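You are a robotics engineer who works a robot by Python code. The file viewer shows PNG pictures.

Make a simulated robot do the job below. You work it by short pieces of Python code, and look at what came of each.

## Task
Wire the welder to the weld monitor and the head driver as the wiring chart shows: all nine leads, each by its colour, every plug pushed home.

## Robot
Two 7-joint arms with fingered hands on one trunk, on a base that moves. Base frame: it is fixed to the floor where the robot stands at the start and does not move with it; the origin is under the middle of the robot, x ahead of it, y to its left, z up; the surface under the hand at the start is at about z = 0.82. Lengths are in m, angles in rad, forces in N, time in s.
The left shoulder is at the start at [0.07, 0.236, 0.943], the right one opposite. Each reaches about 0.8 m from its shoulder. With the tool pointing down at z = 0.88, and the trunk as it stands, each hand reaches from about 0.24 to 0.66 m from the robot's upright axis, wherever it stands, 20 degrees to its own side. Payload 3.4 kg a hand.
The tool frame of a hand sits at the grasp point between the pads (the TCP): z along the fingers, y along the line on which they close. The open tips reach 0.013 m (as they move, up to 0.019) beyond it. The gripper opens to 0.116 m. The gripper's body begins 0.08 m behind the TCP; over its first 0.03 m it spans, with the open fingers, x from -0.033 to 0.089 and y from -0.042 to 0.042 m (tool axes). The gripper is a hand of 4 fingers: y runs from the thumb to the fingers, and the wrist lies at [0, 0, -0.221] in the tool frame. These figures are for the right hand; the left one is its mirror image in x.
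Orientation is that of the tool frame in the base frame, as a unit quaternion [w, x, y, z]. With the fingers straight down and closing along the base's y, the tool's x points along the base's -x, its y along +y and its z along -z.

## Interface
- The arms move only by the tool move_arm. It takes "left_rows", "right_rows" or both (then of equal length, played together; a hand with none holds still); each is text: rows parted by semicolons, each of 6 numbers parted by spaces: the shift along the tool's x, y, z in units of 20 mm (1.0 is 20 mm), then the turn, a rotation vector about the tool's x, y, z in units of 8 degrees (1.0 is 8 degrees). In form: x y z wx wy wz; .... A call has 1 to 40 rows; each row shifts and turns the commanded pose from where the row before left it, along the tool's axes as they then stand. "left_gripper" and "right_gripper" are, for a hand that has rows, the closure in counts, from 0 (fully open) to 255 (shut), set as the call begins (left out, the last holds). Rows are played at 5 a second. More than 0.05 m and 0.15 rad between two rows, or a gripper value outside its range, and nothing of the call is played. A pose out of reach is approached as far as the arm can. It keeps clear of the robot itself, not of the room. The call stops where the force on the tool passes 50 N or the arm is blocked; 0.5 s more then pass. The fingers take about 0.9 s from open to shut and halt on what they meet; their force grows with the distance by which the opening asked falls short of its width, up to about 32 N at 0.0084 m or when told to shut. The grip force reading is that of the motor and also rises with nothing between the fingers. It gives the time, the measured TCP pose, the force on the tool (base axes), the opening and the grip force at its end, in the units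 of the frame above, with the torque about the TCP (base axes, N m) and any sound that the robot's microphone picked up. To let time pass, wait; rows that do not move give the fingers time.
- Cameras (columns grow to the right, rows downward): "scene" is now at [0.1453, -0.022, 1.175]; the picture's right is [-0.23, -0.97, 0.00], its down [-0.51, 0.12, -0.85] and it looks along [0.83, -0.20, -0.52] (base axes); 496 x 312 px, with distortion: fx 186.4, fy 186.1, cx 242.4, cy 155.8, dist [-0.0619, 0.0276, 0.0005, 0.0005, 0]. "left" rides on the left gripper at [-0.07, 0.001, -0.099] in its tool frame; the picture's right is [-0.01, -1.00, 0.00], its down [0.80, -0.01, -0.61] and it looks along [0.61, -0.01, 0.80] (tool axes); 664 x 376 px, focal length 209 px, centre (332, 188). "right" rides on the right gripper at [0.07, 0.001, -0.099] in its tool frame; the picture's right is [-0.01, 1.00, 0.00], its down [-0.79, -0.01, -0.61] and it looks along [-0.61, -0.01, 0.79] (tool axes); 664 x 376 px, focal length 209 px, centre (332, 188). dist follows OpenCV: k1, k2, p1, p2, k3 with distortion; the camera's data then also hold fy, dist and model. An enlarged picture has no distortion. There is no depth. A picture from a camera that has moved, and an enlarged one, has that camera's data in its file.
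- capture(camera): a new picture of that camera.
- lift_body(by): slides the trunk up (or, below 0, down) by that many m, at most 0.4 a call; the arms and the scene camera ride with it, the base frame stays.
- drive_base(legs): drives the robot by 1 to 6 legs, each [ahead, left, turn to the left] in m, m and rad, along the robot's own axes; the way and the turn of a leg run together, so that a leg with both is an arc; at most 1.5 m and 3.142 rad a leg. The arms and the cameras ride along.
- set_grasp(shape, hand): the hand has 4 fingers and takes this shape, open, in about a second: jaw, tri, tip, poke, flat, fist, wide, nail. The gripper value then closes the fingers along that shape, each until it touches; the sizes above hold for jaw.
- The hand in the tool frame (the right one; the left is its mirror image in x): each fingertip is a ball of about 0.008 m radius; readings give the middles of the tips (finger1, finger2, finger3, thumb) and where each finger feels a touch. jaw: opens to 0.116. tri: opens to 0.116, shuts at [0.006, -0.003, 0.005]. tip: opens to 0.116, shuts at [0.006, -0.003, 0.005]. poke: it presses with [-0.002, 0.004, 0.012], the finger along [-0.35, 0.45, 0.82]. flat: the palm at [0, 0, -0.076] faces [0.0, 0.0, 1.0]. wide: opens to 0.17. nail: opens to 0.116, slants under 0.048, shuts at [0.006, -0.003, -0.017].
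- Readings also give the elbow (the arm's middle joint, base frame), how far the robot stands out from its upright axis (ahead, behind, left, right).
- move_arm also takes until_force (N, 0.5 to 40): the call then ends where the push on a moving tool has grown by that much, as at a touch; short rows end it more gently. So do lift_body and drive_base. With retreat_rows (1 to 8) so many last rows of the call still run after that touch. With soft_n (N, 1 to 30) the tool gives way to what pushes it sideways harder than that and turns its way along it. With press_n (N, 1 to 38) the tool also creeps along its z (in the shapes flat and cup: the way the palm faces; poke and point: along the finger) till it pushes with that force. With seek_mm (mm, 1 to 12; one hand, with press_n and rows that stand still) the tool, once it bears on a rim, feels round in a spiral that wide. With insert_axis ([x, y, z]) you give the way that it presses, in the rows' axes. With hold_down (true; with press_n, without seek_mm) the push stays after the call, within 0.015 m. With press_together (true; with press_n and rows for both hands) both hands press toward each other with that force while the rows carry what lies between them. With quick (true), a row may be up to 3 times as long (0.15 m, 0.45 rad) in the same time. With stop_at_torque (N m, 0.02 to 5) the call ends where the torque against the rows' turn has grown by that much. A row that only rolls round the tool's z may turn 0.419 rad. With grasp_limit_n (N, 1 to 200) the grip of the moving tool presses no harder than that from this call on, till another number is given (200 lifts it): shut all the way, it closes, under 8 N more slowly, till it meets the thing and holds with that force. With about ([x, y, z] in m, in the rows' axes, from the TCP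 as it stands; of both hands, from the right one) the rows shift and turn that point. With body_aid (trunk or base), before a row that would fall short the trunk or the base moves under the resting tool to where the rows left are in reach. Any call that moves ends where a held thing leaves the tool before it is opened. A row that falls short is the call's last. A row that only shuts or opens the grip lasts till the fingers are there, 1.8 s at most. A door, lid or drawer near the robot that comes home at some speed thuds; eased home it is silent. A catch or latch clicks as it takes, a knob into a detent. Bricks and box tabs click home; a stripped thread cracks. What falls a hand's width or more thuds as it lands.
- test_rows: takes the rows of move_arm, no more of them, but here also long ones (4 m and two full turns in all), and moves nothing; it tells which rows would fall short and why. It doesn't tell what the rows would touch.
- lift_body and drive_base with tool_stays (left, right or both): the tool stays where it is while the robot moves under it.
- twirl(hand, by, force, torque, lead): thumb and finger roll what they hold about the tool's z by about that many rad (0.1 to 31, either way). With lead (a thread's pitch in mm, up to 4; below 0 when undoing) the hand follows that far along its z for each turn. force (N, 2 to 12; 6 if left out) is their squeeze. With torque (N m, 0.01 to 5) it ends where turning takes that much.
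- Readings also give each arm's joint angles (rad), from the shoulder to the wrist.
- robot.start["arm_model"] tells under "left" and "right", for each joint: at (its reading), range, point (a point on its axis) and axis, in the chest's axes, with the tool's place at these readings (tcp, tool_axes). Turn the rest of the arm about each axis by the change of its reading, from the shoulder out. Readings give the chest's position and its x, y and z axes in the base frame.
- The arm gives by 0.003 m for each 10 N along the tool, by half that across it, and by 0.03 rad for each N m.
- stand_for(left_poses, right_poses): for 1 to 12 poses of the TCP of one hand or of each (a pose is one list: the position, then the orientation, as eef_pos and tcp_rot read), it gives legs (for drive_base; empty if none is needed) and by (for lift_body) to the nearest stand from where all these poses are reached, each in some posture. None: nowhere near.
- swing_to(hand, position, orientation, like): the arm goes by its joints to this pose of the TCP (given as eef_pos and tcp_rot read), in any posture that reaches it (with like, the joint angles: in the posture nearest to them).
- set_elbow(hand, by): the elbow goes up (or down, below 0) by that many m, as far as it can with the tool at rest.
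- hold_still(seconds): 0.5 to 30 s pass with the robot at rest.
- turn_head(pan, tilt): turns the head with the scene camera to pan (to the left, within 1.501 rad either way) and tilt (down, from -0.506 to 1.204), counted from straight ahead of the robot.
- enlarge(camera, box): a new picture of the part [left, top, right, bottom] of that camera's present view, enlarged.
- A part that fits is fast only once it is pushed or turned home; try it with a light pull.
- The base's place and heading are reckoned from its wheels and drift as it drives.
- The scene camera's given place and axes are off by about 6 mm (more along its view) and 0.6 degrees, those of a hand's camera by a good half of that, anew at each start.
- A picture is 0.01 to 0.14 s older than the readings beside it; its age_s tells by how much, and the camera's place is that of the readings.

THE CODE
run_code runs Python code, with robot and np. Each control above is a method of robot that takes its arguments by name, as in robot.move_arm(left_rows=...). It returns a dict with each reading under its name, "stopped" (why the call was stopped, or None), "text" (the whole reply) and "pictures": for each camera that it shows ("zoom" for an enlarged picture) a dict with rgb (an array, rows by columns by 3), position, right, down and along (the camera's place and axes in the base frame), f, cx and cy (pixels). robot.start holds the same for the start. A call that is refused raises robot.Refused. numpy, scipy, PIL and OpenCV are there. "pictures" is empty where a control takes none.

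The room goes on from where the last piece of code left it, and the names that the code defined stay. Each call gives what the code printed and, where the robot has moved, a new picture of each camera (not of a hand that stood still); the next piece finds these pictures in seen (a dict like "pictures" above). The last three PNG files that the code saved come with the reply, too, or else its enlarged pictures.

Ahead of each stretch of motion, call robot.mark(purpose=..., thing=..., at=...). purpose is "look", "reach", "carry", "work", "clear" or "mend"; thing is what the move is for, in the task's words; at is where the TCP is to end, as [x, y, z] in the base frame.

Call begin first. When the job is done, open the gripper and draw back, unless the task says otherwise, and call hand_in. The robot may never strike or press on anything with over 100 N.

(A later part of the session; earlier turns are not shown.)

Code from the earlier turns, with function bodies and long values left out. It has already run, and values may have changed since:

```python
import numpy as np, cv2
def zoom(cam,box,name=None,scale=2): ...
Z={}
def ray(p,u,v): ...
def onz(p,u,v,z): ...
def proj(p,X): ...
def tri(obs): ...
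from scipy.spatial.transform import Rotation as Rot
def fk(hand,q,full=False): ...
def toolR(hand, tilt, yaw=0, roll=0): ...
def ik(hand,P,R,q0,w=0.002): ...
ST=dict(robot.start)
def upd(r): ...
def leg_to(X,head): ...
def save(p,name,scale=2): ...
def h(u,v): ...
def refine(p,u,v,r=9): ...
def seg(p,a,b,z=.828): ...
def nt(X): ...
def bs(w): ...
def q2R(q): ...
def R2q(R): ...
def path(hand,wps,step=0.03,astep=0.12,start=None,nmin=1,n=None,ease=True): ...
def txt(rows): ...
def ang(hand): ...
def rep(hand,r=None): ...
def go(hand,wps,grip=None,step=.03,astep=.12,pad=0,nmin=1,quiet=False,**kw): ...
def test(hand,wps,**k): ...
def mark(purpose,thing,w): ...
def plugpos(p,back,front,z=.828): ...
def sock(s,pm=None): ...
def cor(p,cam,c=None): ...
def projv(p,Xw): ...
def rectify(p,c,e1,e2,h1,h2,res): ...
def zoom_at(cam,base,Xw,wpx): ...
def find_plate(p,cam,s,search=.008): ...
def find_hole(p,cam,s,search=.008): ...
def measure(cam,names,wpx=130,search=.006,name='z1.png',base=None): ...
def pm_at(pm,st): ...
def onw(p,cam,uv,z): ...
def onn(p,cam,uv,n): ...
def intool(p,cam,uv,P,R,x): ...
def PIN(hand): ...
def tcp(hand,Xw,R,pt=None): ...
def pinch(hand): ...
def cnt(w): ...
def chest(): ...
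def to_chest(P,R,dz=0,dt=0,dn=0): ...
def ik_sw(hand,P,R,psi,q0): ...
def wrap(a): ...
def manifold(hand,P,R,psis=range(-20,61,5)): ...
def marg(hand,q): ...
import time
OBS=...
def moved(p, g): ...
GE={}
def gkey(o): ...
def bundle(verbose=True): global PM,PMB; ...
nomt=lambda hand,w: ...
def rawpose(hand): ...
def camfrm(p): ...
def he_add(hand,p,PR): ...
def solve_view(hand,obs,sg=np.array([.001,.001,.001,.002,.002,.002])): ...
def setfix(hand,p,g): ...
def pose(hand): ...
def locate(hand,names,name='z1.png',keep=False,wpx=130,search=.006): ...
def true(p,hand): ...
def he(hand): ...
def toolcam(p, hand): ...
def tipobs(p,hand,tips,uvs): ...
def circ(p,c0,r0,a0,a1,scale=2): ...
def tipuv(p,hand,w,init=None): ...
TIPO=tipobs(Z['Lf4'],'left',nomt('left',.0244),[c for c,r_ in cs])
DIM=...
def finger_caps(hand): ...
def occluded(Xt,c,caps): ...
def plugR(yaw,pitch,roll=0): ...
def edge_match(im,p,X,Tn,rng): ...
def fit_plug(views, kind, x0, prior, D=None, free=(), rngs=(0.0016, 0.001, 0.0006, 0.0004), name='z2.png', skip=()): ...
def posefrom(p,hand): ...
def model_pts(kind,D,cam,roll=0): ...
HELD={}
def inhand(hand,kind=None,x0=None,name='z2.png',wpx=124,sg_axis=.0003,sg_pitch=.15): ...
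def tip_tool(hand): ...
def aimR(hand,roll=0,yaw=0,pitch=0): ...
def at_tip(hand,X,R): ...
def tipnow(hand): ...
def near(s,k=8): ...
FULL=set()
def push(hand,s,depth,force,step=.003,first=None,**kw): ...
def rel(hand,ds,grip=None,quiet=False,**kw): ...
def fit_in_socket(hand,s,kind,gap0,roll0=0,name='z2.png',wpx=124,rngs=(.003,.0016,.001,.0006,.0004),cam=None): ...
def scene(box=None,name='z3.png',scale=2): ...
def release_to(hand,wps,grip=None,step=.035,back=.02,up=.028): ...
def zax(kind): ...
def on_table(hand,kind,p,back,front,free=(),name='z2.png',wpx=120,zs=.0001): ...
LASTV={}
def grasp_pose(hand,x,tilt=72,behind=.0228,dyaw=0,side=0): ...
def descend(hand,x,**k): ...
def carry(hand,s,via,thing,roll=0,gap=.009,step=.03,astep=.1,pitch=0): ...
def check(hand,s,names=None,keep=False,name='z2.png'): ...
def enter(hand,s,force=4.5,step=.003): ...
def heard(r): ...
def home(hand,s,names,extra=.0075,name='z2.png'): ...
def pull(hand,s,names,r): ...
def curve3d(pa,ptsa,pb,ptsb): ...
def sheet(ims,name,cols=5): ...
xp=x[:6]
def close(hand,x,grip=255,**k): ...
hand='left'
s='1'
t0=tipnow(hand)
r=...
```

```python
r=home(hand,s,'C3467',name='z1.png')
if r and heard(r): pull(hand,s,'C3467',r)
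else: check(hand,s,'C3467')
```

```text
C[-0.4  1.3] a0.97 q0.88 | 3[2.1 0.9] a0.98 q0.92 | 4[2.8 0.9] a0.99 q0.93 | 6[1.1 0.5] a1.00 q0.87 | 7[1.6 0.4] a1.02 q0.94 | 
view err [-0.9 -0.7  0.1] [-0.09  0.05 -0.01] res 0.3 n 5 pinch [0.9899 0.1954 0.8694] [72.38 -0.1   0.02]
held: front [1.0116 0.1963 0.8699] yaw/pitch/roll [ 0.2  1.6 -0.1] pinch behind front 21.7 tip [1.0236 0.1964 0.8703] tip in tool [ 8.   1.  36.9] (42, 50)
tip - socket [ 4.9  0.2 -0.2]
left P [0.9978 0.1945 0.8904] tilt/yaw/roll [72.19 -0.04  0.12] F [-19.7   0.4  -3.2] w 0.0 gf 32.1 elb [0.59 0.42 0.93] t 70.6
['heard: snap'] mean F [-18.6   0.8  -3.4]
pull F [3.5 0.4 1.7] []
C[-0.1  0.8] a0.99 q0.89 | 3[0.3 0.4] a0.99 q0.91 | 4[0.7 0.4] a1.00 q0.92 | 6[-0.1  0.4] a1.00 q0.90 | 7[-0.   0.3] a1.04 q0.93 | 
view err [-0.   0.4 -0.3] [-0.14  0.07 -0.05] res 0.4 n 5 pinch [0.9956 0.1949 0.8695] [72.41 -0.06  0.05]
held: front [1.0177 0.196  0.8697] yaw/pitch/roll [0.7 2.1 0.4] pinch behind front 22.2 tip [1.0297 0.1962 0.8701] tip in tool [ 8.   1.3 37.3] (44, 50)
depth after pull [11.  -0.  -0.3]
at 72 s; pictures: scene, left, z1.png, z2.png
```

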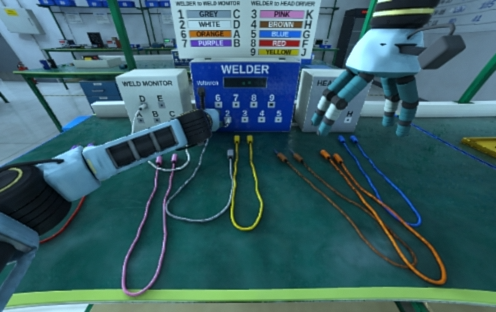

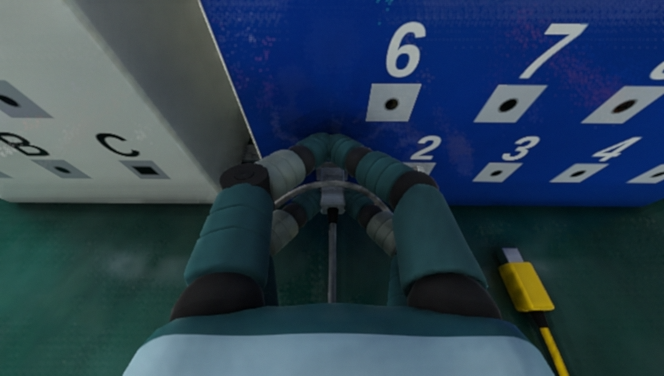

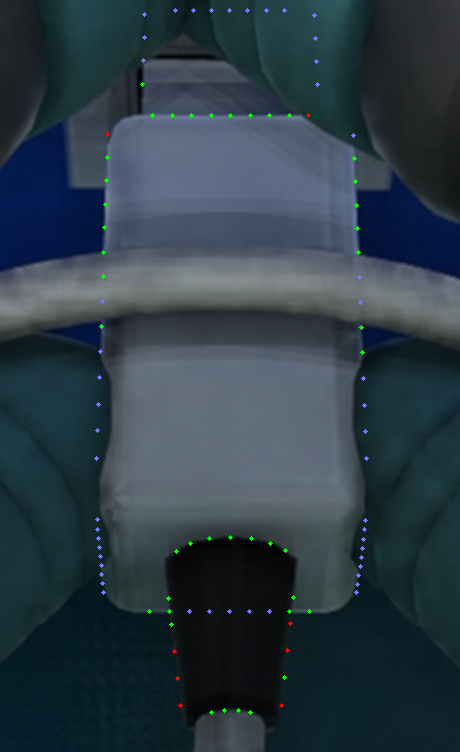

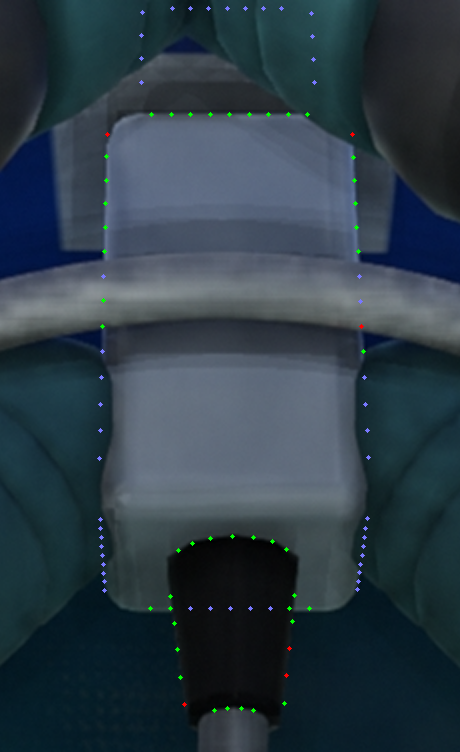

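```python
FULL.add('1')
def pp(p,cam,g,b,f,z=.828):
    q=moved(cor(p,cam),g);B,F=nt(onz(q,*h(*b),z)),nt(onz(q,*h(*f),z));return B.round(4),round(np.degrees(np.arctan2(*(F-B)[1::-1])),1)
g=GE[('right',7)]
for n_,b,f_ in [('oR',(475,162),(499,298)),('oL',(594,238),(633,365)),('brR',(934,175),(1010,368)),('brL',(1119,188),(1201,372)),('blR',(146,543),(161,645)),('blL',(305,540),(316,643))]: print(n_,pp(Z['Rp'],'right',g,b,f_))
for n_,b,f_ in [('yR',(458,522),(437,640)),('yL',(618,520),(590,638)),('gR',(772,230),(732,373))]: print(n_,pp(Z['Ry'],'right',g,b,f_))
g=GE[('scene',7)]
for n_,b,f_ in [('puL',(80,302),(133,207)),('puR',(204,282),(247,189)),('rL',(342,267),(376,176)),('rR',(465,249),(511,158)),('pkL',(769,410),(782,338)),('pkR',(889,394),(895,322))]: print(n_,pp(Z['pl'],'scene',g,b,f_))
def both(rl,rr_,**kw):
    n=max(len(rl),len(rr_));rl=rl+[np.zeros(6)]*(n-len(rl));rr_=rr_+[np.zeros(6)]*(n-len(rr_));return dict(left_rows=txt(rl),right_rows=txt(rr_),**kw)
P0,R0_=pose('right');wr=[]
Pe=tcp('right',(.795,-.192,.865),toolR('right',72,8))
for u in np.linspace(0,1,7)[1:]:
    Ru=toolR('right',72*u**1.3,8*u)@Rot.from_rotvec([0,0,np.pi*(1-u)]).as_matrix()
    Pu=P0+(Pe-P0)*[u,u,u**2.5];wr.append((Pu,Ru))
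print(Rot.from_matrix(R0_.T@wr[0][1]).as_rotvec())
rows_r=path('right',wr,step=.03,astep=.14);print(len(rows_r))
print(robot.test_rows(right_rows=txt(rows_r))['text'])
```

```text
oR (array([ 0.8233, -0.1949,  0.828 ]), np.float64(2.4))
oL (array([ 0.8444, -0.1678,  0.828 ]), np.float64(10.7))
brR (array([ 0.8283, -0.0834,  0.828 ]), np.float64(20.7))
brL (array([ 0.8324, -0.0379,  0.828 ]), np.float64(25.6))
blR (array([ 0.9377, -0.3004,  0.828 ]), np.float64(-5.9))
blL (array([ 0.9373, -0.256 ,  0.828 ]), np.float64(-5.0))
yR (array([0.9356, 0.0601, 0.828 ]), np.float64(2.0))
yL (array([0.9356, 0.1042, 0.828 ]), np.float64(2.0))
gR (array([0.8462, 0.1223, 0.828 ]), np.float64(1.3))
puL (array([0.8756, 0.6207, 0.828 ]), np.float64(15.4))
puR (array([0.8869, 0.5777, 0.828 ]), np.float64(15.9))
rL (array([0.8955, 0.5258, 0.828 ]), np.float64(15.6))
rR (array([0.9063, 0.48  , 0.828 ]), np.float64(7.4))
pkL (array([0.8161, 0.3237, 0.828 ]), np.float64(10.2))
pkR (array([0.8238, 0.2807, 0.828 ]), np.float64(10.9))
[ 0.0305 -0.1222 -0.5536]
27
every row is in reach
right fingertips at the last pose, as now bent (base frame): [[0.695, -0.495, 0.902], [0.684, -0.493, 0.866], [0.707, -0.363, 0.866], [0.718, -0.365, 0.902]]
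at 72 s; pictures: scene
```

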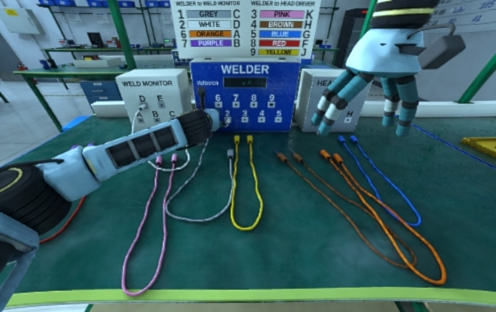

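```python
def man2(hand,Xp,R,dt=0,dz=0):
    P,Rc=to_chest(tcp(hand,Xp,R),R,dz,dt)
    if hand=='right':
        M=np.diag([1,-1,1.]);P=M@P;Rc=M@Rc@np.diag([-1,1,1.])
    cz=chest()[0][2]+dz
    return ' '.join('%d:z%.2f/m%.2f'%(m[0],m[1][2]+cz,marg('left',m[2]) if m[2][4]<0 else -.3) for m in manifold('left',P,Rc,range(-20,51,10)))
print('orange R',man2('right',(.83,-.195,.828),toolR('right',72,2.4)))
print('hover',man2('right',(.805,-.195,.862),toolR('right',72,2.4)))
print('orange L',man2('right',(.851,-.166,.828),toolR('right',72,10.7)))
print('6',man2('right',(.996,.166,.925),toolR('right',72,0)))
print('brL',man2('right',(.839,-.035,.828),toolR('right',72,25.6)))
print('brR',man2('right',(.835,-.081,.828),toolR('right',72,20.7)))
print('blR',man2('right',(.945,-.301,.828),toolR('right',72,-6)))
print('blL',man2('right',(.945,-.256,.828),toolR('right',72,-5)))
print('pkR by right',man2('right',(.831,.282,.828),toolR('right',72,11)))
print('pkL by left',man2('left',(.823,.325,.828),toolR('left',72,10)))
print('puL by left',man2('left',(.883,.622,.828),toolR('left',72,15)))
print('rR by left',man2('left',(.913,.481,.828),toolR('left',72,7)))
Rg=toolR('right',72,2.4);Pe=tcp('right',(.805,-.196,.865),Rg);wr=[]
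for u in np.linspace(0,1,7)[1:]:
    Ru=toolR('right',72*u**1.3,2.4*u)@Rot.from_rotvec([0,0,np.pi*(1-u)]).as_matrix()
    wr.append((P0+(Pe-P0)*[u,u,u**2.5],Ru))
rows_r=path('right',wr,step=.03,astep=.14)
print(robot.test_rows(right_rows=txt(rows_r+path('right',[(tcp('right',(.83,-.195,.828),Rg),Rg)],step=.01,start=(Pe,Rg))))['text'])
```

```text
orange R -20:z0.83/m0.21 -10:z0.87/m0.21 0:z0.91/m0.19 10:z0.95/m0.15 20:z0.99/m-0.17 30:z1.03/m-0.33 40:z1.07/m-0.44 50:z1.10/m-0.51
hover -20:z0.84/m0.17 -10:z0.88/m0.17 0:z0.92/m0.17 10:z0.97/m-0.12 20:z1.01/m-0.35 30:z1.05/m-0.46 40:z1.08/m-0.53 50:z1.11/m-0.57
orange L -20:z0.83/m0.32 -10:z0.87/m0.31 0:z0.91/m0.27 10:z0.95/m0.20 20:z0.99/m-0.02 30:z1.03/m-0.22 40:z1.06/m-0.35 50:z1.09/m-0.30
6 -20:z0.94/m-0.00 -10:z0.95/m0.12 0:z0.96/m0.13 10:z0.97/m0.13 20:z0.98/m0.12 30:z0.99/m0.11 40:z0.99/m0.09 50:z1.00/m0.06
brL -20:z0.83/m0.33 -10:z0.87/m0.32 0:z0.91/m0.28 10:z0.95/m0.21 20:z0.99/m0.11 30:z1.03/m-0.03 40:z1.06/m-0.20 50:z1.09/m-0.30
brR -20:z0.83/m0.30 -10:z0.87/m0.30 0:z0.91/m0.27 10:z0.95/m0.20 20:z0.99/m0.10 30:z1.03/m-0.04 40:z1.07/m-0.21 50:z1.10/m-0.30
blR -20:z0.84/m0.28 -10:z0.88/m0.29 0:z0.91/m0.29 10:z0.94/m0.27 20:z0.98/m0.21 30:z1.01/m-0.04 40:z1.04/m-0.22 50:z1.06/m-0.37
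blL -20:z0.84/m0.20 -10:z0.88/m0.22 0:z0.91/m0.23 10:z0.95/m0.23 20:z0.98/m0.20 30:z1.01/m0.04 40:z1.04/m-0.15 50:z1.06/m-0.30
pkR by right -20:z0.86/m-0.19 -10:z0.88/m-0.07 0:z0.91/m0.06 10:z0.94/m0.17 20:z0.96/m0.15 30:z0.99/m0.12 40:z1.01/m0.08 50:z1.03/m0.04
pkL by left -20:z0.82/m-0.05 -10:z0.87/m0.02 0:z0.91/m0.08 10:z0.95/m0.13 20:z1.00/m0.18 30:z1.03/m0.08 40:z1.07/m-0.07 50:z1.10/m-0.19
puL by left -20:z0.84/m0.43 -10:z0.88/m0.43 0:z0.91/m0.41 10:z0.94/m-0.27 20:z0.98/m-0.49 30:z1.01/m-0.54 40:z1.04/m-0.45 50:z1.06/m-0.30
rR by left -20:z0.84/m0.26 -10:z0.87/m0.27 0:z0.91/m0.26 10:z0.95/m0.23 20:z0.98/m-0.01 30:z1.02/m-0.23 40:z1.05/m-0.39 50:z1.07/m-0.50
every row is in reach
right fingertips at the last pose, as now bent (base frame): [[0.721, -0.509, 0.865], [0.71, -0.506, 0.829], [0.746, -0.379, 0.829], [0.757, -0.382, 0.865]]
at 72 s; pictures: scene
```

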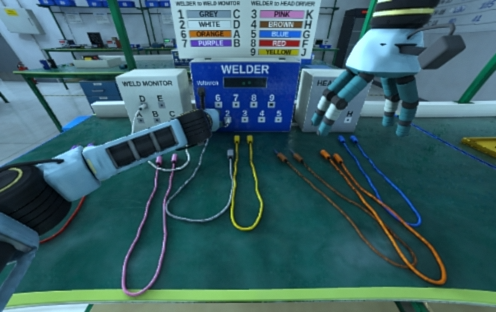

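```python
P,R=pose('left');Rp=toolR('left',66,0)
rows_l=[np.r_[R.T@np.array([.0015,0,0])/.02,0,0,0],np.zeros(6)]+path('left',[(P+[-.045,0,.004],R,.014),(P+[-.08,.02,.04],R,.02),(tcp('left',(.79,.41,.98),Rp),Rp)],step=.025,start=(P+[.0015,0,0],R))
a=both(rows_l,rows_r);print(len(rows_l),robot.test_rows(**a)['text'])
mark('reach','orange lead, first plug',tcp('right',(.83,-.195,.828),Rg))
r=upd(robot.move_arm(**a,left_gripper=cnt(.026),right_gripper=cnt(.0235)));rep('left');rep('right',r);HELD.pop('left',None)
print(ST['right_joint angles'],ST['right_fingertips'])
Z['Rf']=zoom('right',[250,130,414,240],'z2.png')
ob=measure('right','FGH345',search=.01,wpx=110)
scene([110,90,300,230]);
```

```text
19 every row is in reach
left fingertips at the last pose, as now bent (base frame): [[0.894, 0.146, 1.016], [0.879, 0.157, 0.982], [0.871, 0.134, 0.982], [0.89, 0.138, 1.017]]
right fingertips at the last pose, as now bent (base frame): [[0.697, -0.502, 0.902], [0.686, -0.499, 0.866], [0.722, -0.372, 0.866], [0.733, -0.375, 0.902]]
left P [0.7901 0.4102 1.0011] tilt/yaw/roll [65.94 -0.04 -0.04] F [ 0.   0.3 -0.1] w 0.0265 gf 0.0 elb [0.4  0.59 0.94] t 77.9
right P [ 0.8055 -0.1947  0.8857] tilt/yaw/roll [71.95  2.24 -0.13] F [ 0.6  0.7 -0.6] w 0.0225 gf 0.0 elb [ 0.38 -0.42  0.92] t 77.9
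["left joints allow a turn about the tool's z of: [2.094, -3.84]", "right joints allow a turn about the tool's z of: [3.316, -2.618]"]
[2.152, 1.454, -1.979, 2.349, -2.512, 0.918, -0.356] [[0.0192, 0.0194, 0.0052], [-0.0186, 0.0186, 0.0053], [-0.0194, -0.0185, 0.0049], [0.0191, -0.019, 0.0056]]
F[-2.3  3.5] a1.01 q0.95 | G[-1.5  3.4] a1.00 q0.90 | H[-0.7  3.3] a1.00 q0.95 | 3[-4.6  3.7] a0.99 q0.91 | 4[-4.2  3.6] a1.02 q0.92 | 5[-3.7  3.6] a0.99 q0.94 |
at 78 s; pictures: scene, right, left, z2.png, z1.png, z3.png
```

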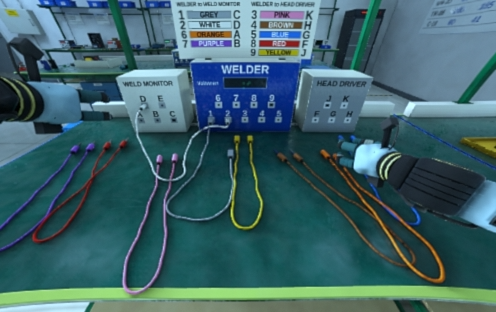

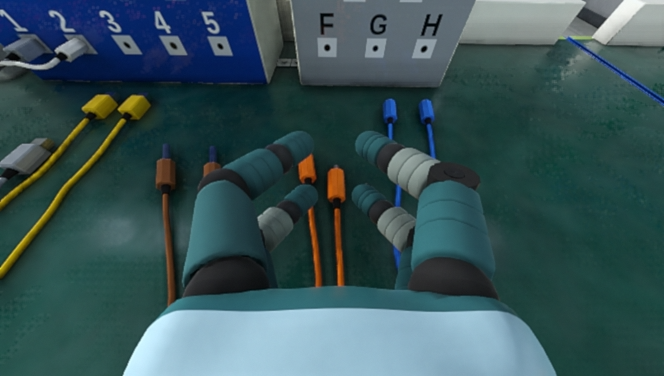

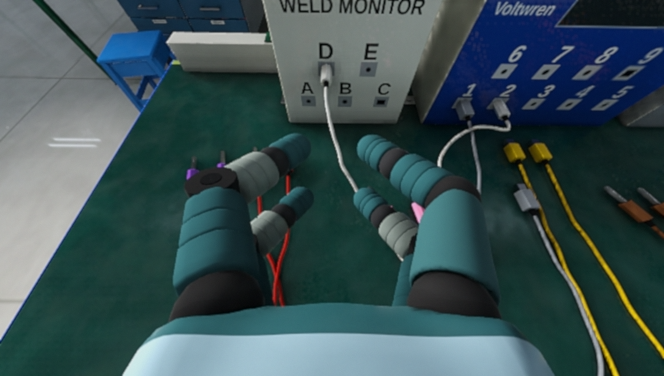

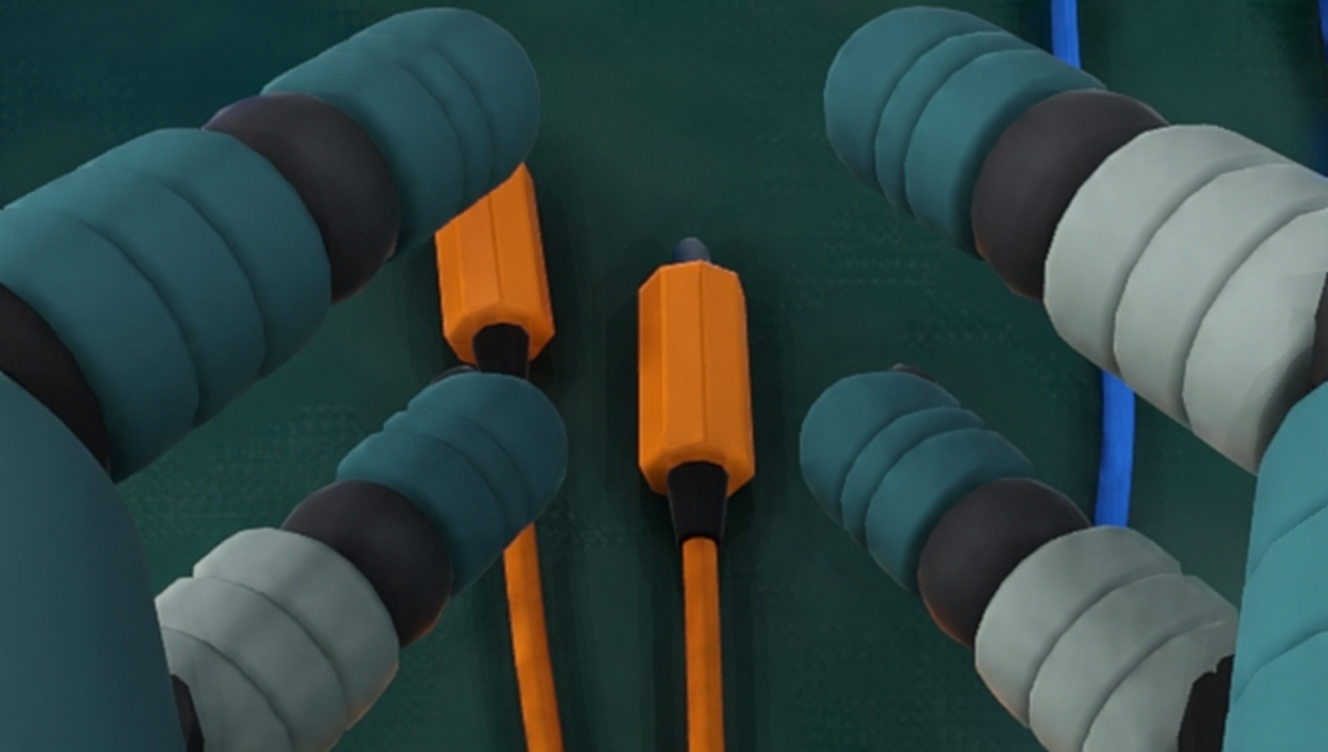

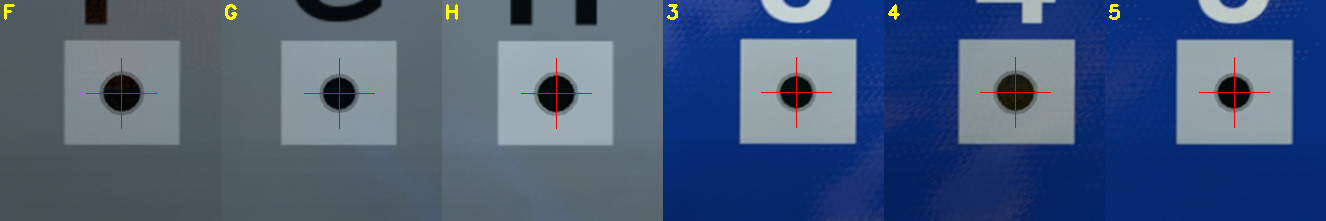

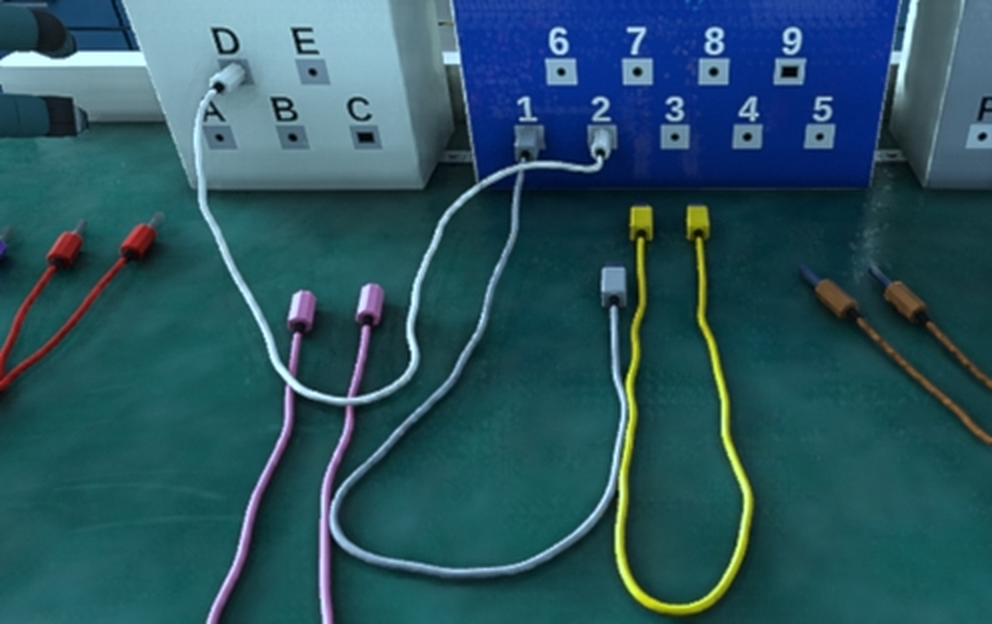

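```python
cs=[circ(Z['Rf'],(442,103),97,-50,100),circ(Z['Rf'],(487,451),81,-50,90),circ(Z['Rf'],(881,452),81,90,230),circ(Z['Rf'],(922,104),97,80,230)];print(cs)
tr=np.array([[.019,-.019,.0053],[-.019,-.019,.0053],[-.019,.019,.0053],[.019,.019,.0053]])
for t in tr: print(t,(projv(cor(toolcam(Z['Rf'],'right'),'right'),t)+.5)*2-.5)
TIPO+=tipobs(Z['Rf'],'right',tr,[c for c,r_ in cs])
OBS+=ob;OBS+=measure('left','ABCE3456789',name=None,wpx=110)
for s_ in '': pass
OBS+=measure('scene','ABCE3456789FGHJK',name=None,wpx=80,search=.008)
t_=time.time();bundle();print(time.time()-t_)
```

```text
[(array([434.5744, 103.8615]), np.float64(105.13668682068396)), (array([488.7691, 451.6943]), np.float64(79.67772081191572)), (array([876.728, 449.809]), np.float64(78.7121234564328)), (array([928.4456, 103.6519]), np.float64(104.97312177882898))]
[ 0.019  -0.019   0.0053] [438.4884 123.5107]
[-0.019  -0.019   0.0053] [477.5543 469.2063]
[-0.019   0.019   0.0053] [857.2991 467.3087]
[0.019  0.019  0.0053] [891.2    120.7339]
A[-0.8  1.6] a0.93 q0.89 | B[-0.5  1.6] a0.95 q0.91 | C[-0.2  1.6] a0.96 q0.92 | E[-0.5  1.3] a0.94 q0.86 | 3[0.8 1.5] a0.99 q0.92 | 4[1.2 1.6] a1.01 q0.93 | 5[1.5 1.6] a0.98 q0.92 | 6[0.2 1.2] a0.98 q0.94 | 7[0.5 1.2] a1.02 q0.93 | 8[0.6 1.2] a1.03 q0.96 | 9[1.  1.2] a1.03 q0.88 | 
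A[ 0.5 -0.3] a0.93 q0.88 | B[ 0.4 -0.3] a0.96 q0.89 | C[ 0.3 -0.4] a0.98 q0.87 | E[ 0.2 -0.2] a0.94 q0.88 | 3[-0.1 -0.3] a1.00 q0.90 | 4[-0.2 -0.5] a1.03 q0.92 | 5[-0.3 -0.3] a1.00 q0.92 | 6[-0.  -0.4] a1.00 q0.91 | 7[-0.2 -0.5] a1.03 q0.91 | 8[-0.3 -0.5] a1.03 q0.91 | 9[-0.2 -0.4] a1.03 q0.91 | F[-0.3 -0.5] a1.01 q0.93 | G[-0.3 -0.5] a1.01 q0.89 | H[-0.3 -0.4] a1.01 q0.93 | J[-0.5 -0.5] a1.03 q0.93 | K[-0.7 -0.6] a1.00 q0.92 | 
PM [ 1.0207  0.076   0.8699  0.1956  0.0292  0.9998  0.055   0.3149 -0.3149  0.0001 -0.    ] sd [0.0007 0.0004 0.0009]
left [-0.5 -1.  -2.5] [-0.26 -0.1  -0.27] sd [0.3 0.3 1. ]
right [-2.2  1.7 -4.2] [ 0.05  0.17 -0.17] sd [0.4 0.5 1.1]
scene [-2.2 -6.  -7.2] [-0.1  -0.03 -0.13] sd [1.  2.1 1.2]
('left', 11.0) 6 max 0.05 view err [ 0.9  0.4 -0.1] [ 0.04 -0.17  0.07]
('left', 12.4) 8 max 0.07 view err [-0.5 -0.3  0.5] [-0.08 -0.04  0.01]
('left', 16.3) 5 max 0.04 view err [ 1.2 -1.2 -0.8] [0.07 0.04 0.  ]
('left', 24.9) 7 max 0.03 view err [-0.2  0.8  0.6] [-0.11  0.   -0.03]
('left', 43.9) 6 max 0.03 view err [-0.1  0.6  0.1] [ 0.03 -0.01  0.  ]
('left', 48.8) 3 max 0.05 view err [-0.3 -0.2 -0.7] [0.05 0.12 0.03]
('left', 59.2) 4 max 0.08 view err [-1.  -0.4  0.3] [-0.02  0.02 -0.01]
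('left', 66.9) 6 max 0.05 view err [ 0.6  0.  -0.4] [0.02 0.08 0.05]
('left', 77.9) 11 max 0.08 view err [-0.1 -0.   0.1] [-0.    0.06  0.  ]
('right', 7) 17 max 0.14 view err [ 0.  -0.1  0.1] [0.03 0.05 0.15]
('right', 77.9) 6 max 0.04 view err [-0.3  0.1  0.1] [0.01 0.03 0.01]
('scene', 7) 18 max 0.08 view err [-0.2 -0.1  0.1] [-0.01  0.01  0.01]
('scene', 77.9) 16 max 0.23 view err [ 0.2  0.1 -0. ] [-0.01  0.    0.01]
tips [[-0.4, -0.1], [-0.3, 0.3], [0.5, 0.3], [0.1, -0.4], [1.6, -0.3], [0.1, 0.3], [-0.2, 0.3], [-1.3, -0.4]]
9.934180498123169
at 78 s; pictures: 369_zoom.png, 370_zoom.png, 371_zoom.png
```

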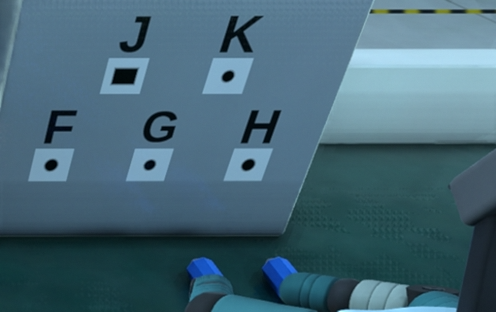

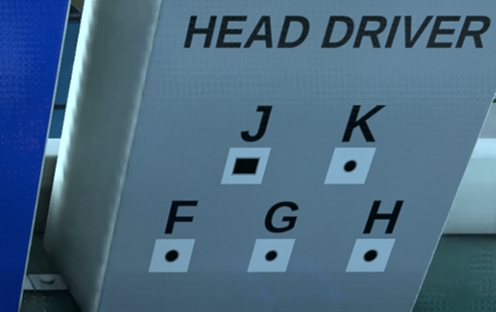

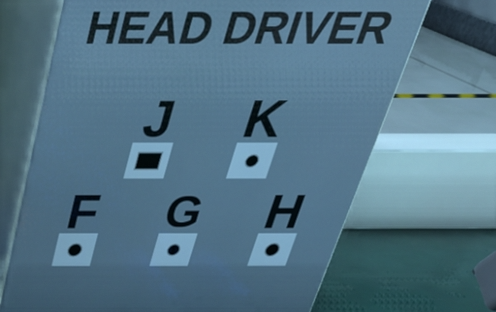

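```python
DIM['bar']=dict(DIM['jack']);DIM['bar'].update(pl=.009,pr=.00275)
hand='right';locate(hand,'FGH345',name=None,wpx=110)
xp=on_table(hand,'bar',Z['Rf'],(697,472),(692,245),name='z1.png',free=('r','pl','pr'));VB=[LASTV[hand]]
print(onw(Z['Rf'],'right',(500,335),.828),onw(Z['Rf'],'right',(520,540),.823),onw(Z['Rf'],'right',(543,745),.823))
X,Rg=grasp_pose(hand,xp,side=-.001);a=plugR(xp[3],0)[:,0]
r=go(hand,[(tcp(hand,X-a*.008+[0,0,.012],Rg),Rg,.012),(tcp(hand,X-a*.002+[0,0,.004],Rg),Rg,.005),(tcp(hand,X,Rg),Rg,.002)],until_force=4)
locate(hand,'FGH345',name=None,wpx=110,keep=True);print('wanted',X,ST['right_joint angles'])
p=zoom(hand,[250,120,414,240],'z2.png')
```

```text
F[-0.2  0.2] a1.04 q0.94 | G[-0.1  0.3] a1.02 q0.89 | H[-0.   0.3] a1.03 q0.96 | 3[-0.5  0.2] a1.02 q0.92 | 4[-0.5  0.2] a1.04 q0.92 | 5[-0.4  0.2] a1.01 q0.94 | 
view err [-0.4  0.2 -0. ] [ 0.01  0.01 -0.  ] res 0.2 n 6 pinch [ 0.8047 -0.1945  0.8661] [71.99  2.11 -0.18]
plug front [ 0.8564 -0.1947  0.8271] yaw/pitch/roll [ 2.8 -0.   8.7] (98, 100) {'r': 7.6, 'pl': 9.08, 'pr': 2.77}
[ 0.848  -0.1686  0.828 ] [ 0.8188 -0.1737  0.823 ] [ 0.7915 -0.179   0.823 ]
right P [ 0.8327 -0.1972  0.8493] tilt/yaw/roll [72.34  3.2   0.07] F [-0.7 -1.1  3.5] w 0.0228 gf 0.0 elb [ 0.4  -0.42  0.93] t 80.5
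["right joints allow a turn about the tool's z of: [3.316, -2.967]"]
F[-0.8 -0.8] a1.04 q0.96 | G[-0.7 -0.9] a1.02 q0.93 | H[-0.6 -0.9] a1.03 q0.95 | 3[-1.  -0.5] a1.02 q0.89 | 4[-1.  -0.6] a1.05 q0.84 | 5[-0.9 -0.6] a1.01 q0.94 | 
view err [-0.3  0.8  0.7] [-0.07 -0.04 -0.  ] res 0.3 n 6 pinch [ 0.8324 -0.1961  0.8291] [72.49  3.13 -0.06]
wanted [ 0.8337 -0.1968  0.8276] [2.035, 1.391, -2.018, 2.251, -2.684, 0.808, -0.243]
at 81 s; pictures: scene, right, z1.png, z2.png
```

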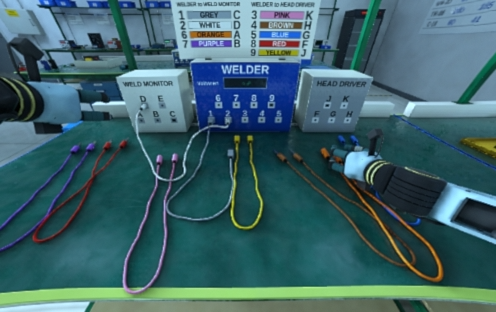

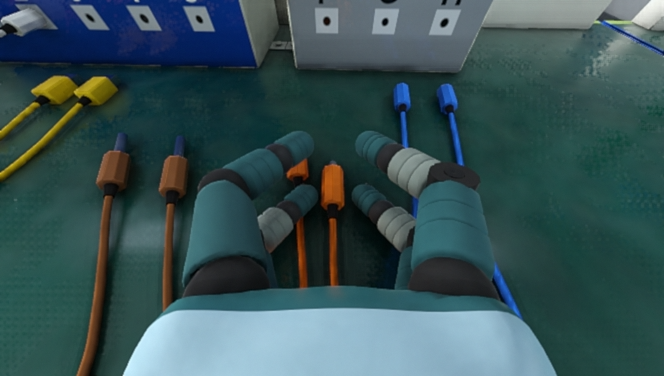

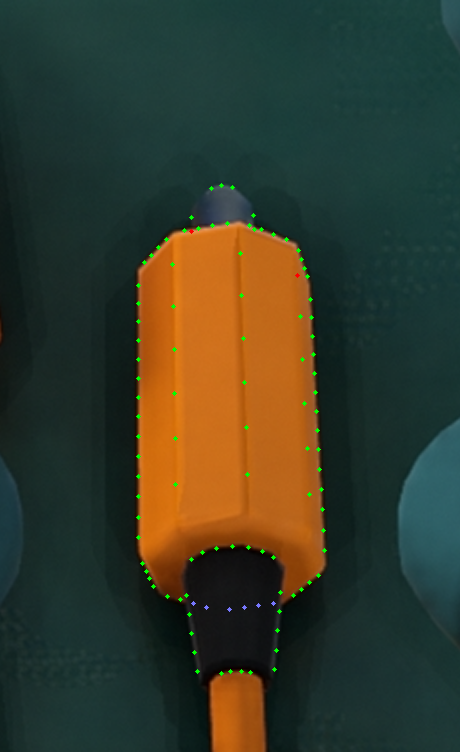

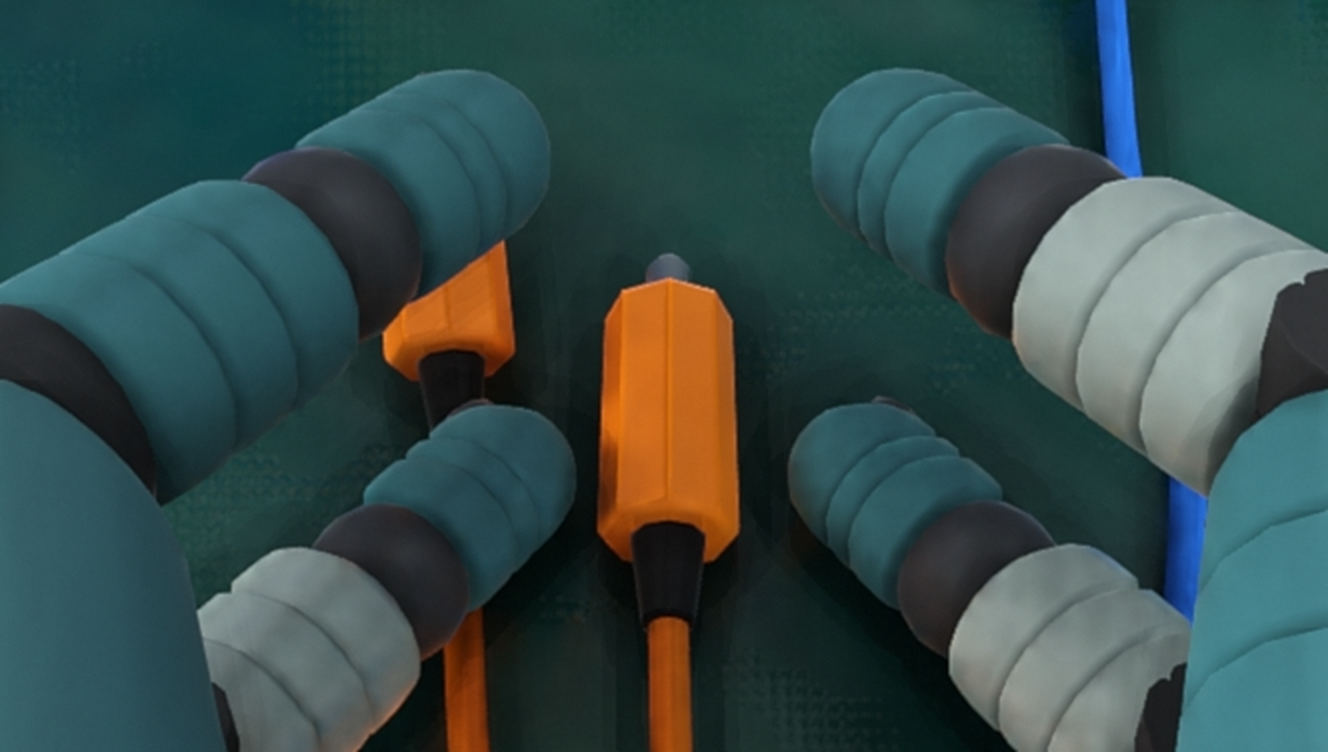

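```python
xp=on_table(hand,'bar',p,(668,535),(668,258),name='z1.png');DIM['bar'].update(r=.0076,pl=.009)
d=grasp_pose(hand,xp)[0]-pinch(hand);print(d)
r=rel(hand,[(0,-.0005,0)]+[(0,0,0)]*6,grip=255);print(ST['right_fingertips'])
locate(hand,'FGH345',name=None,wpx=110);inhand(hand,'bar',xp);
```

```text
plug front [ 0.8568 -0.1936  0.8266] yaw/pitch/roll [2.9 0.  0.3] (89, 93) {}
[ 0.0015  0.0014 -0.0015]
right P [ 0.8343 -0.1975  0.8487] tilt/yaw/roll [72.43  3.21  0.08] F [0.3 1.  5.1] w 0.0001 gf 31.8 elb [ 0.4  -0.41  0.93] t 82.7
['left_mean force: [-0.06, 0.06, 0.13]', 'right_mean force: [0.26, 0.65, 4.34]', 'right_touch: [-, [-0.0196, 0.0054, 0.0036], [-0.0195, -0.009, 0.0038], -]', "right joints allow a turn about the tool's z of: [3.316, -2.967]"]
[[0.0192, 0.0072, 0.0059], [-0.0186, 0.0104, 0.0044], [-0.0192, -0.0138, 0.0044], [0.019, -0.0019, 0.0036]]
F[-0.5  0.1] a1.04 q0.96 | G[-0.5 -0.1] a1.02 q0.94 | H[-0.5 -0.2] a1.04 q0.95 | 3[-0.2  0.6] a1.02 q0.90 | 4[-0.3  0.5] a1.05 q0.85 | 5[-0.4  0.4] a1.02 q0.94 | 
view err [ 0.2  0.7 -0.1] [-0.12  0.   -0.01] res 0.2 n 6 pinch [ 0.8335 -0.1966  0.8294] [72.41  3.13 -0.03]
held: front [ 0.8565 -0.1938  0.827 ] yaw/pitch/roll [ 1.8  0.2 -0.9] pinch behind front 23.1 tip [ 0.8655 -0.1935  0.827 ] tip in tool [-11.6  -1.3  36.3] (68, 73)
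at 83 s; pictures: scene, right, z1.png, z2.png
```

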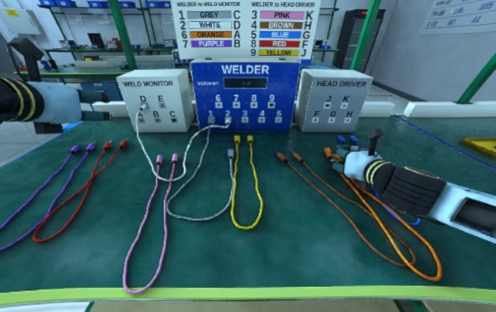

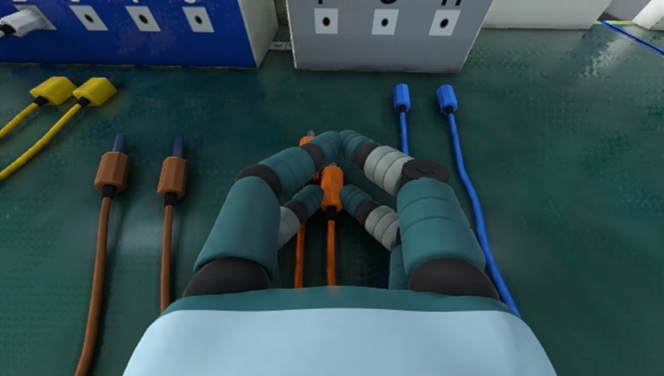

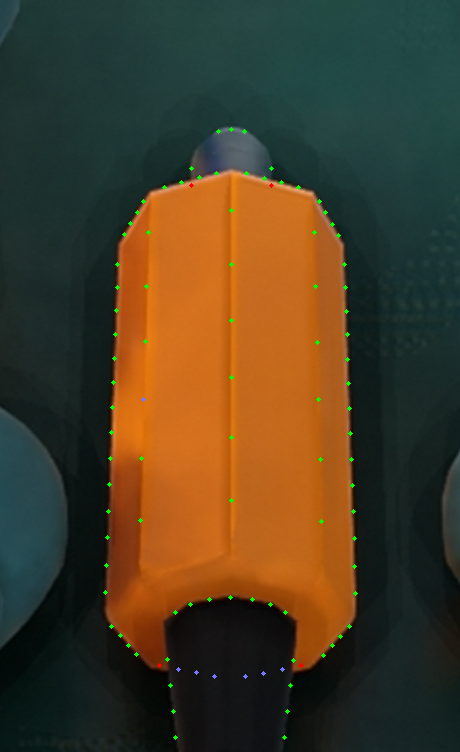

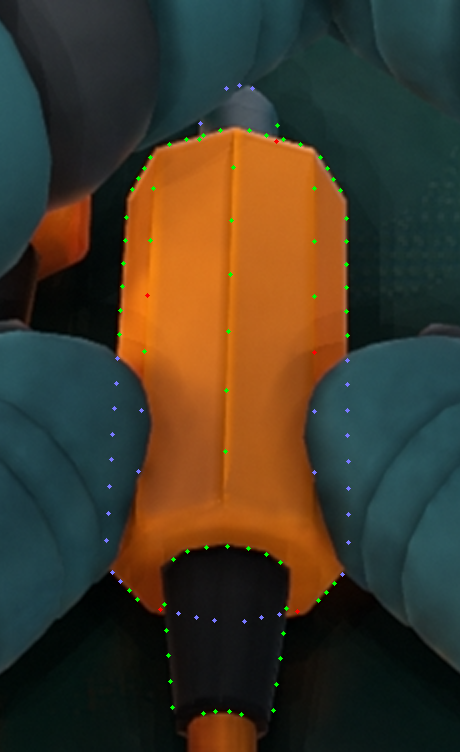

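```python
s='6';t0=tipnow(hand)
r=carry(hand,s,[t0+[0,0,.025],(.885,-.12,.92),(.91,.06,.945),(.975,.155,.93)],'orange lead to welder socket 6',step=.035)
if r: check(hand,s,'7893C',keep=True)
```

```text
17 rows: every row is in reach
right fingertips at the last pose, as now bent (base frame): [[0.992, -0.161, 0.961], [0.978, -0.16, 0.925], [0.985, -0.137, 0.925], [0.992, -0.152, 0.961]]
right P [0.9807 0.1625 0.9438] tilt/yaw/roll [71.71  1.83  0.27] F [ 0.2  0.4 -0.1] w 0.0001 gf 32.3 elb [ 0.58 -0.08  1.  ] t 86.7
['right_touch: [-, [-0.0193, 0.0044, 0.0035], [-0.0191, -0.0085, 0.0039], -]', "right joints allow a turn about the tool's z of: [3.491, -2.793]"]
[1.943, -0.154, -1.812, 0.871, -2.276, 0.99, -0.236]
7[-0.6  1.5] a0.85 q0.80 | 8[0.  0.9] a1.01 q0.94 | 9[0.6 0.8] a0.99 q0.94 | 3[-6.8 -7. ] a1.04 q-0.01 BAD | C[-1.3  1.6] a0.99 q0.88 | 
view err [-0.8  1.6 -0.5] [-0.21 -0.02 -0.11] res 3.0 n 4 pinch [0.9799 0.164  0.925 ] [71.85  1.44  0.12]
held: front [1.0027 0.1658 0.9222] yaw/pitch/roll [ 0.2 -0.2 -0.9] pinch behind front 22.9 tip [1.0117 0.1658 0.9222] tip in tool [-11.8  -1.1  36.2] (71, 73)
tip - socket [-8.7 -0.1 -2.7]
at 87 s; pictures: scene, right, z2.png
```

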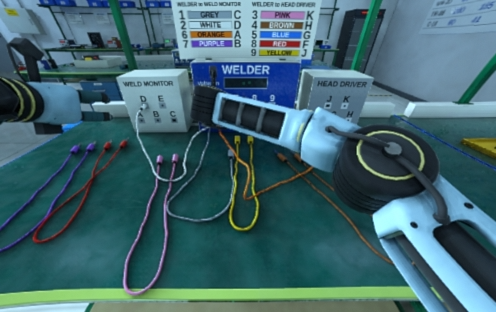

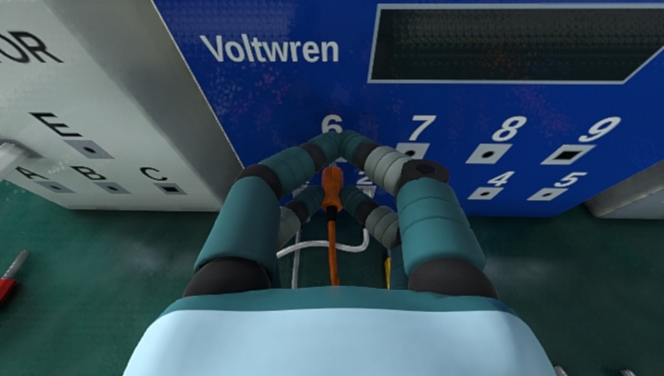

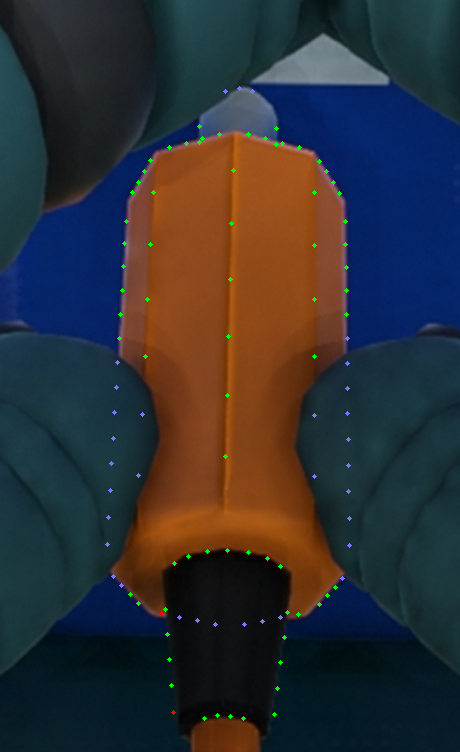

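```python
OBS[:]=[o for o in OBS if not(o['cam']=='right' and o['clock']>86)]
_fh=find_hole
def find_hole(p,cam,s,search=.008):
    o=_fh(p,cam,s,search);o['ok']=bool(.91<o['size']<1.12 and o['q']>.7);return o
check(hand,s,'4589BCE',keep=True,name=None)
dep=enter(hand,s)
check(hand,s,'4589BCE',name='z1.png')
```

```text
4[0.2 1. ] a1.00 q0.93 | 5[0.6 0.8] a0.97 q0.92 | 8[0.  0.9] a1.01 q0.94 | 9[0.6 0.8] a0.99 q0.94 | B[-1.5  1.8] a0.99 q0.78 | C[-1.3  1.6] a0.99 q0.88 | E[-2.1  1.7] a0.95 q0.88 | 
view err [-1.   1.  -0.7] [-0.14 -0.14 -0.01] res 0.8 n 7 pinch [0.9799 0.1636 0.925 ] [71.97  1.53  0.19]
held: front [1.0027 0.1655 0.9222] yaw/pitch/roll [ 0.3 -0.1 -0.8] pinch behind front 22.9 tip [1.0117 0.1655 0.9222] tip in tool [-11.7  -1.1  36.2] (72, 74)
tip - socket [-8.7 -0.4 -2.7]
right P [0.9936 0.1634 0.946 ] tilt/yaw/roll [71.71  1.67  0.24] F [ 0.1 -0.8 -0.5] w 0.0001 gf 31.7 elb [ 0.58 -0.07  0.99] t 88.9
STOPPED stopped in row 8 (right hand): the force on the tool changed by as much as was asked; the commanded pose now lies on the row's line, as far along as the tool got
['right_touch: [-, [-0.0188, 0.005, 0.0033], [-0.0188, -0.0088, 0.0043], -]', "right joints allow a turn about the tool's z of: [3.491, -2.793]", "stopped in row 8 (right hand): the force on the tool changed by as much as was asked; the commanded pose now lies on the row's line, as far along as the tool got"]
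depth by reading 4.2 of 9.0
4[0.1 1.2] a1.00 q0.90 | 5[0.5 1.2] a0.97 q0.90 | 8[-0.  1.] a1.00 q0.93 | 9[0.6 1.1] a0.99 q0.92 | B[-2.1  1.4] a0.99 q0.76 | C[-1.8  1.3] a0.99 q0.86 | E[-2.6  1.4] a0.95 q0.84 | 
view err [-1.1  1.1 -0.5] [-0.06 -0.16 -0.01] res 0.8 n 7 pinch [0.9928 0.1644 0.9268] [71.91  1.49  0.17]
held: front [1.0156 0.166  0.9242] yaw/pitch/roll [-0.5  0.2 -0.9] pinch behind front 22.8 tip [1.0246 0.1659 0.9242] tip in tool [-11.6  -0.7  36. ] (63, 69)
tip - socket [ 4.2 -0.  -0.7]
at 89 s; pictures: scene, right, z1.png
```

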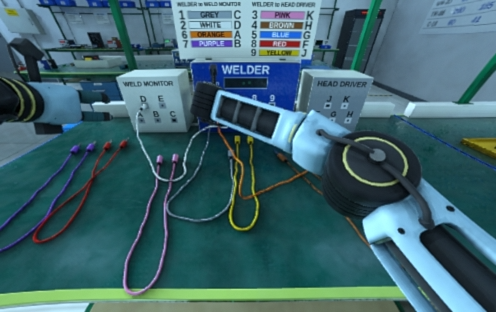

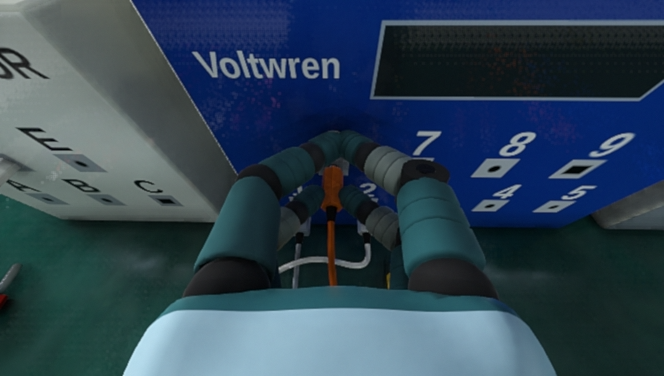

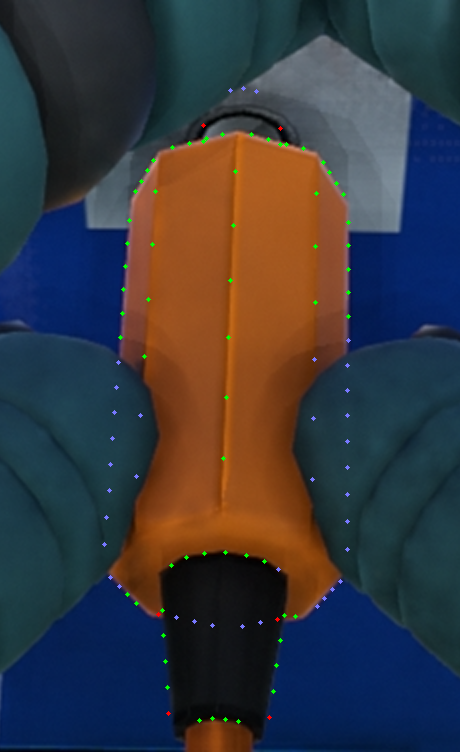

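```python
r=home(hand,s,'4589BCE',name=None,extra=.007)
if r and heard(r): pull(hand,s,'4589BCE',r)
else: check(hand,s,'4589BCE')
Lb=robot.capture(camera='left')['pictures']['left'];p=zoom_at('left',Lb,sock('6')-[.02,0,0],110);save(p,'z1.png')
```

```text
4[0.1 1.2] a1.00 q0.91 | 5[0.5 1.2] a0.97 q0.91 | 8[-0.  1.] a1.00 q0.94 | 9[0.6 1.1] a0.99 q0.93 | B[-2.1  1.4] a0.99 q0.77 | C[-1.8  1.3] a0.99 q0.85 | E[-2.6  1.4] a0.95 q0.84 | 
view err [-1.1  1.1 -0.5] [-0.06 -0.16 -0.01] res 0.8 n 7 pinch [0.9928 0.1644 0.9268] [71.91  1.49  0.17]
held: front [1.0156 0.166  0.9242] yaw/pitch/roll [-0.5  0.2 -0.9] pinch behind front 22.8 tip [1.0246 0.1659 0.9242] tip in tool [-11.6  -0.7  36. ] (63, 69)
tip - socket [ 4.2 -0.  -0.7]
right P [0.9983 0.163  0.9482] tilt/yaw/roll [71.54  1.49  0.35] F [-21.2  -4.   -3.2] w 0.0001 gf 31.7 elb [ 0.57 -0.06  0.98] t 90.3
[] mean F [-20.   -2.9  -3.5]
4[1.9 1.7] a0.99 q0.91 | 5[2.6 1.7] a0.97 q0.90 | 8[1.5 1.3] a1.00 q0.94 | 9[2.4 1.3] a0.98 q0.93 | B[-1.6  1.9] a0.98 q0.75 | C[-1.1  1.9] a0.98 q0.86 | E[-1.9  1.7] a0.95 q0.82 | 
view err [-1.3 -0.1 -0.2] [-0.08 -0.09 -0.02] res 0.6 n 7 pinch [0.9974 0.1646 0.9288] [71.78  1.4   0.24]
held: front [1.0194 0.1661 0.9246] yaw/pitch/roll [-0.9 -3.4 -1. ] pinch behind front 22.1 tip [1.0284 0.166  0.9241] tip in tool [-13.8  -0.6  35.9] (67, 71)
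tip - socket [ 8.   0.  -0.8]
at 90 s; pictures: scene, right, z2.png, z1.png
```

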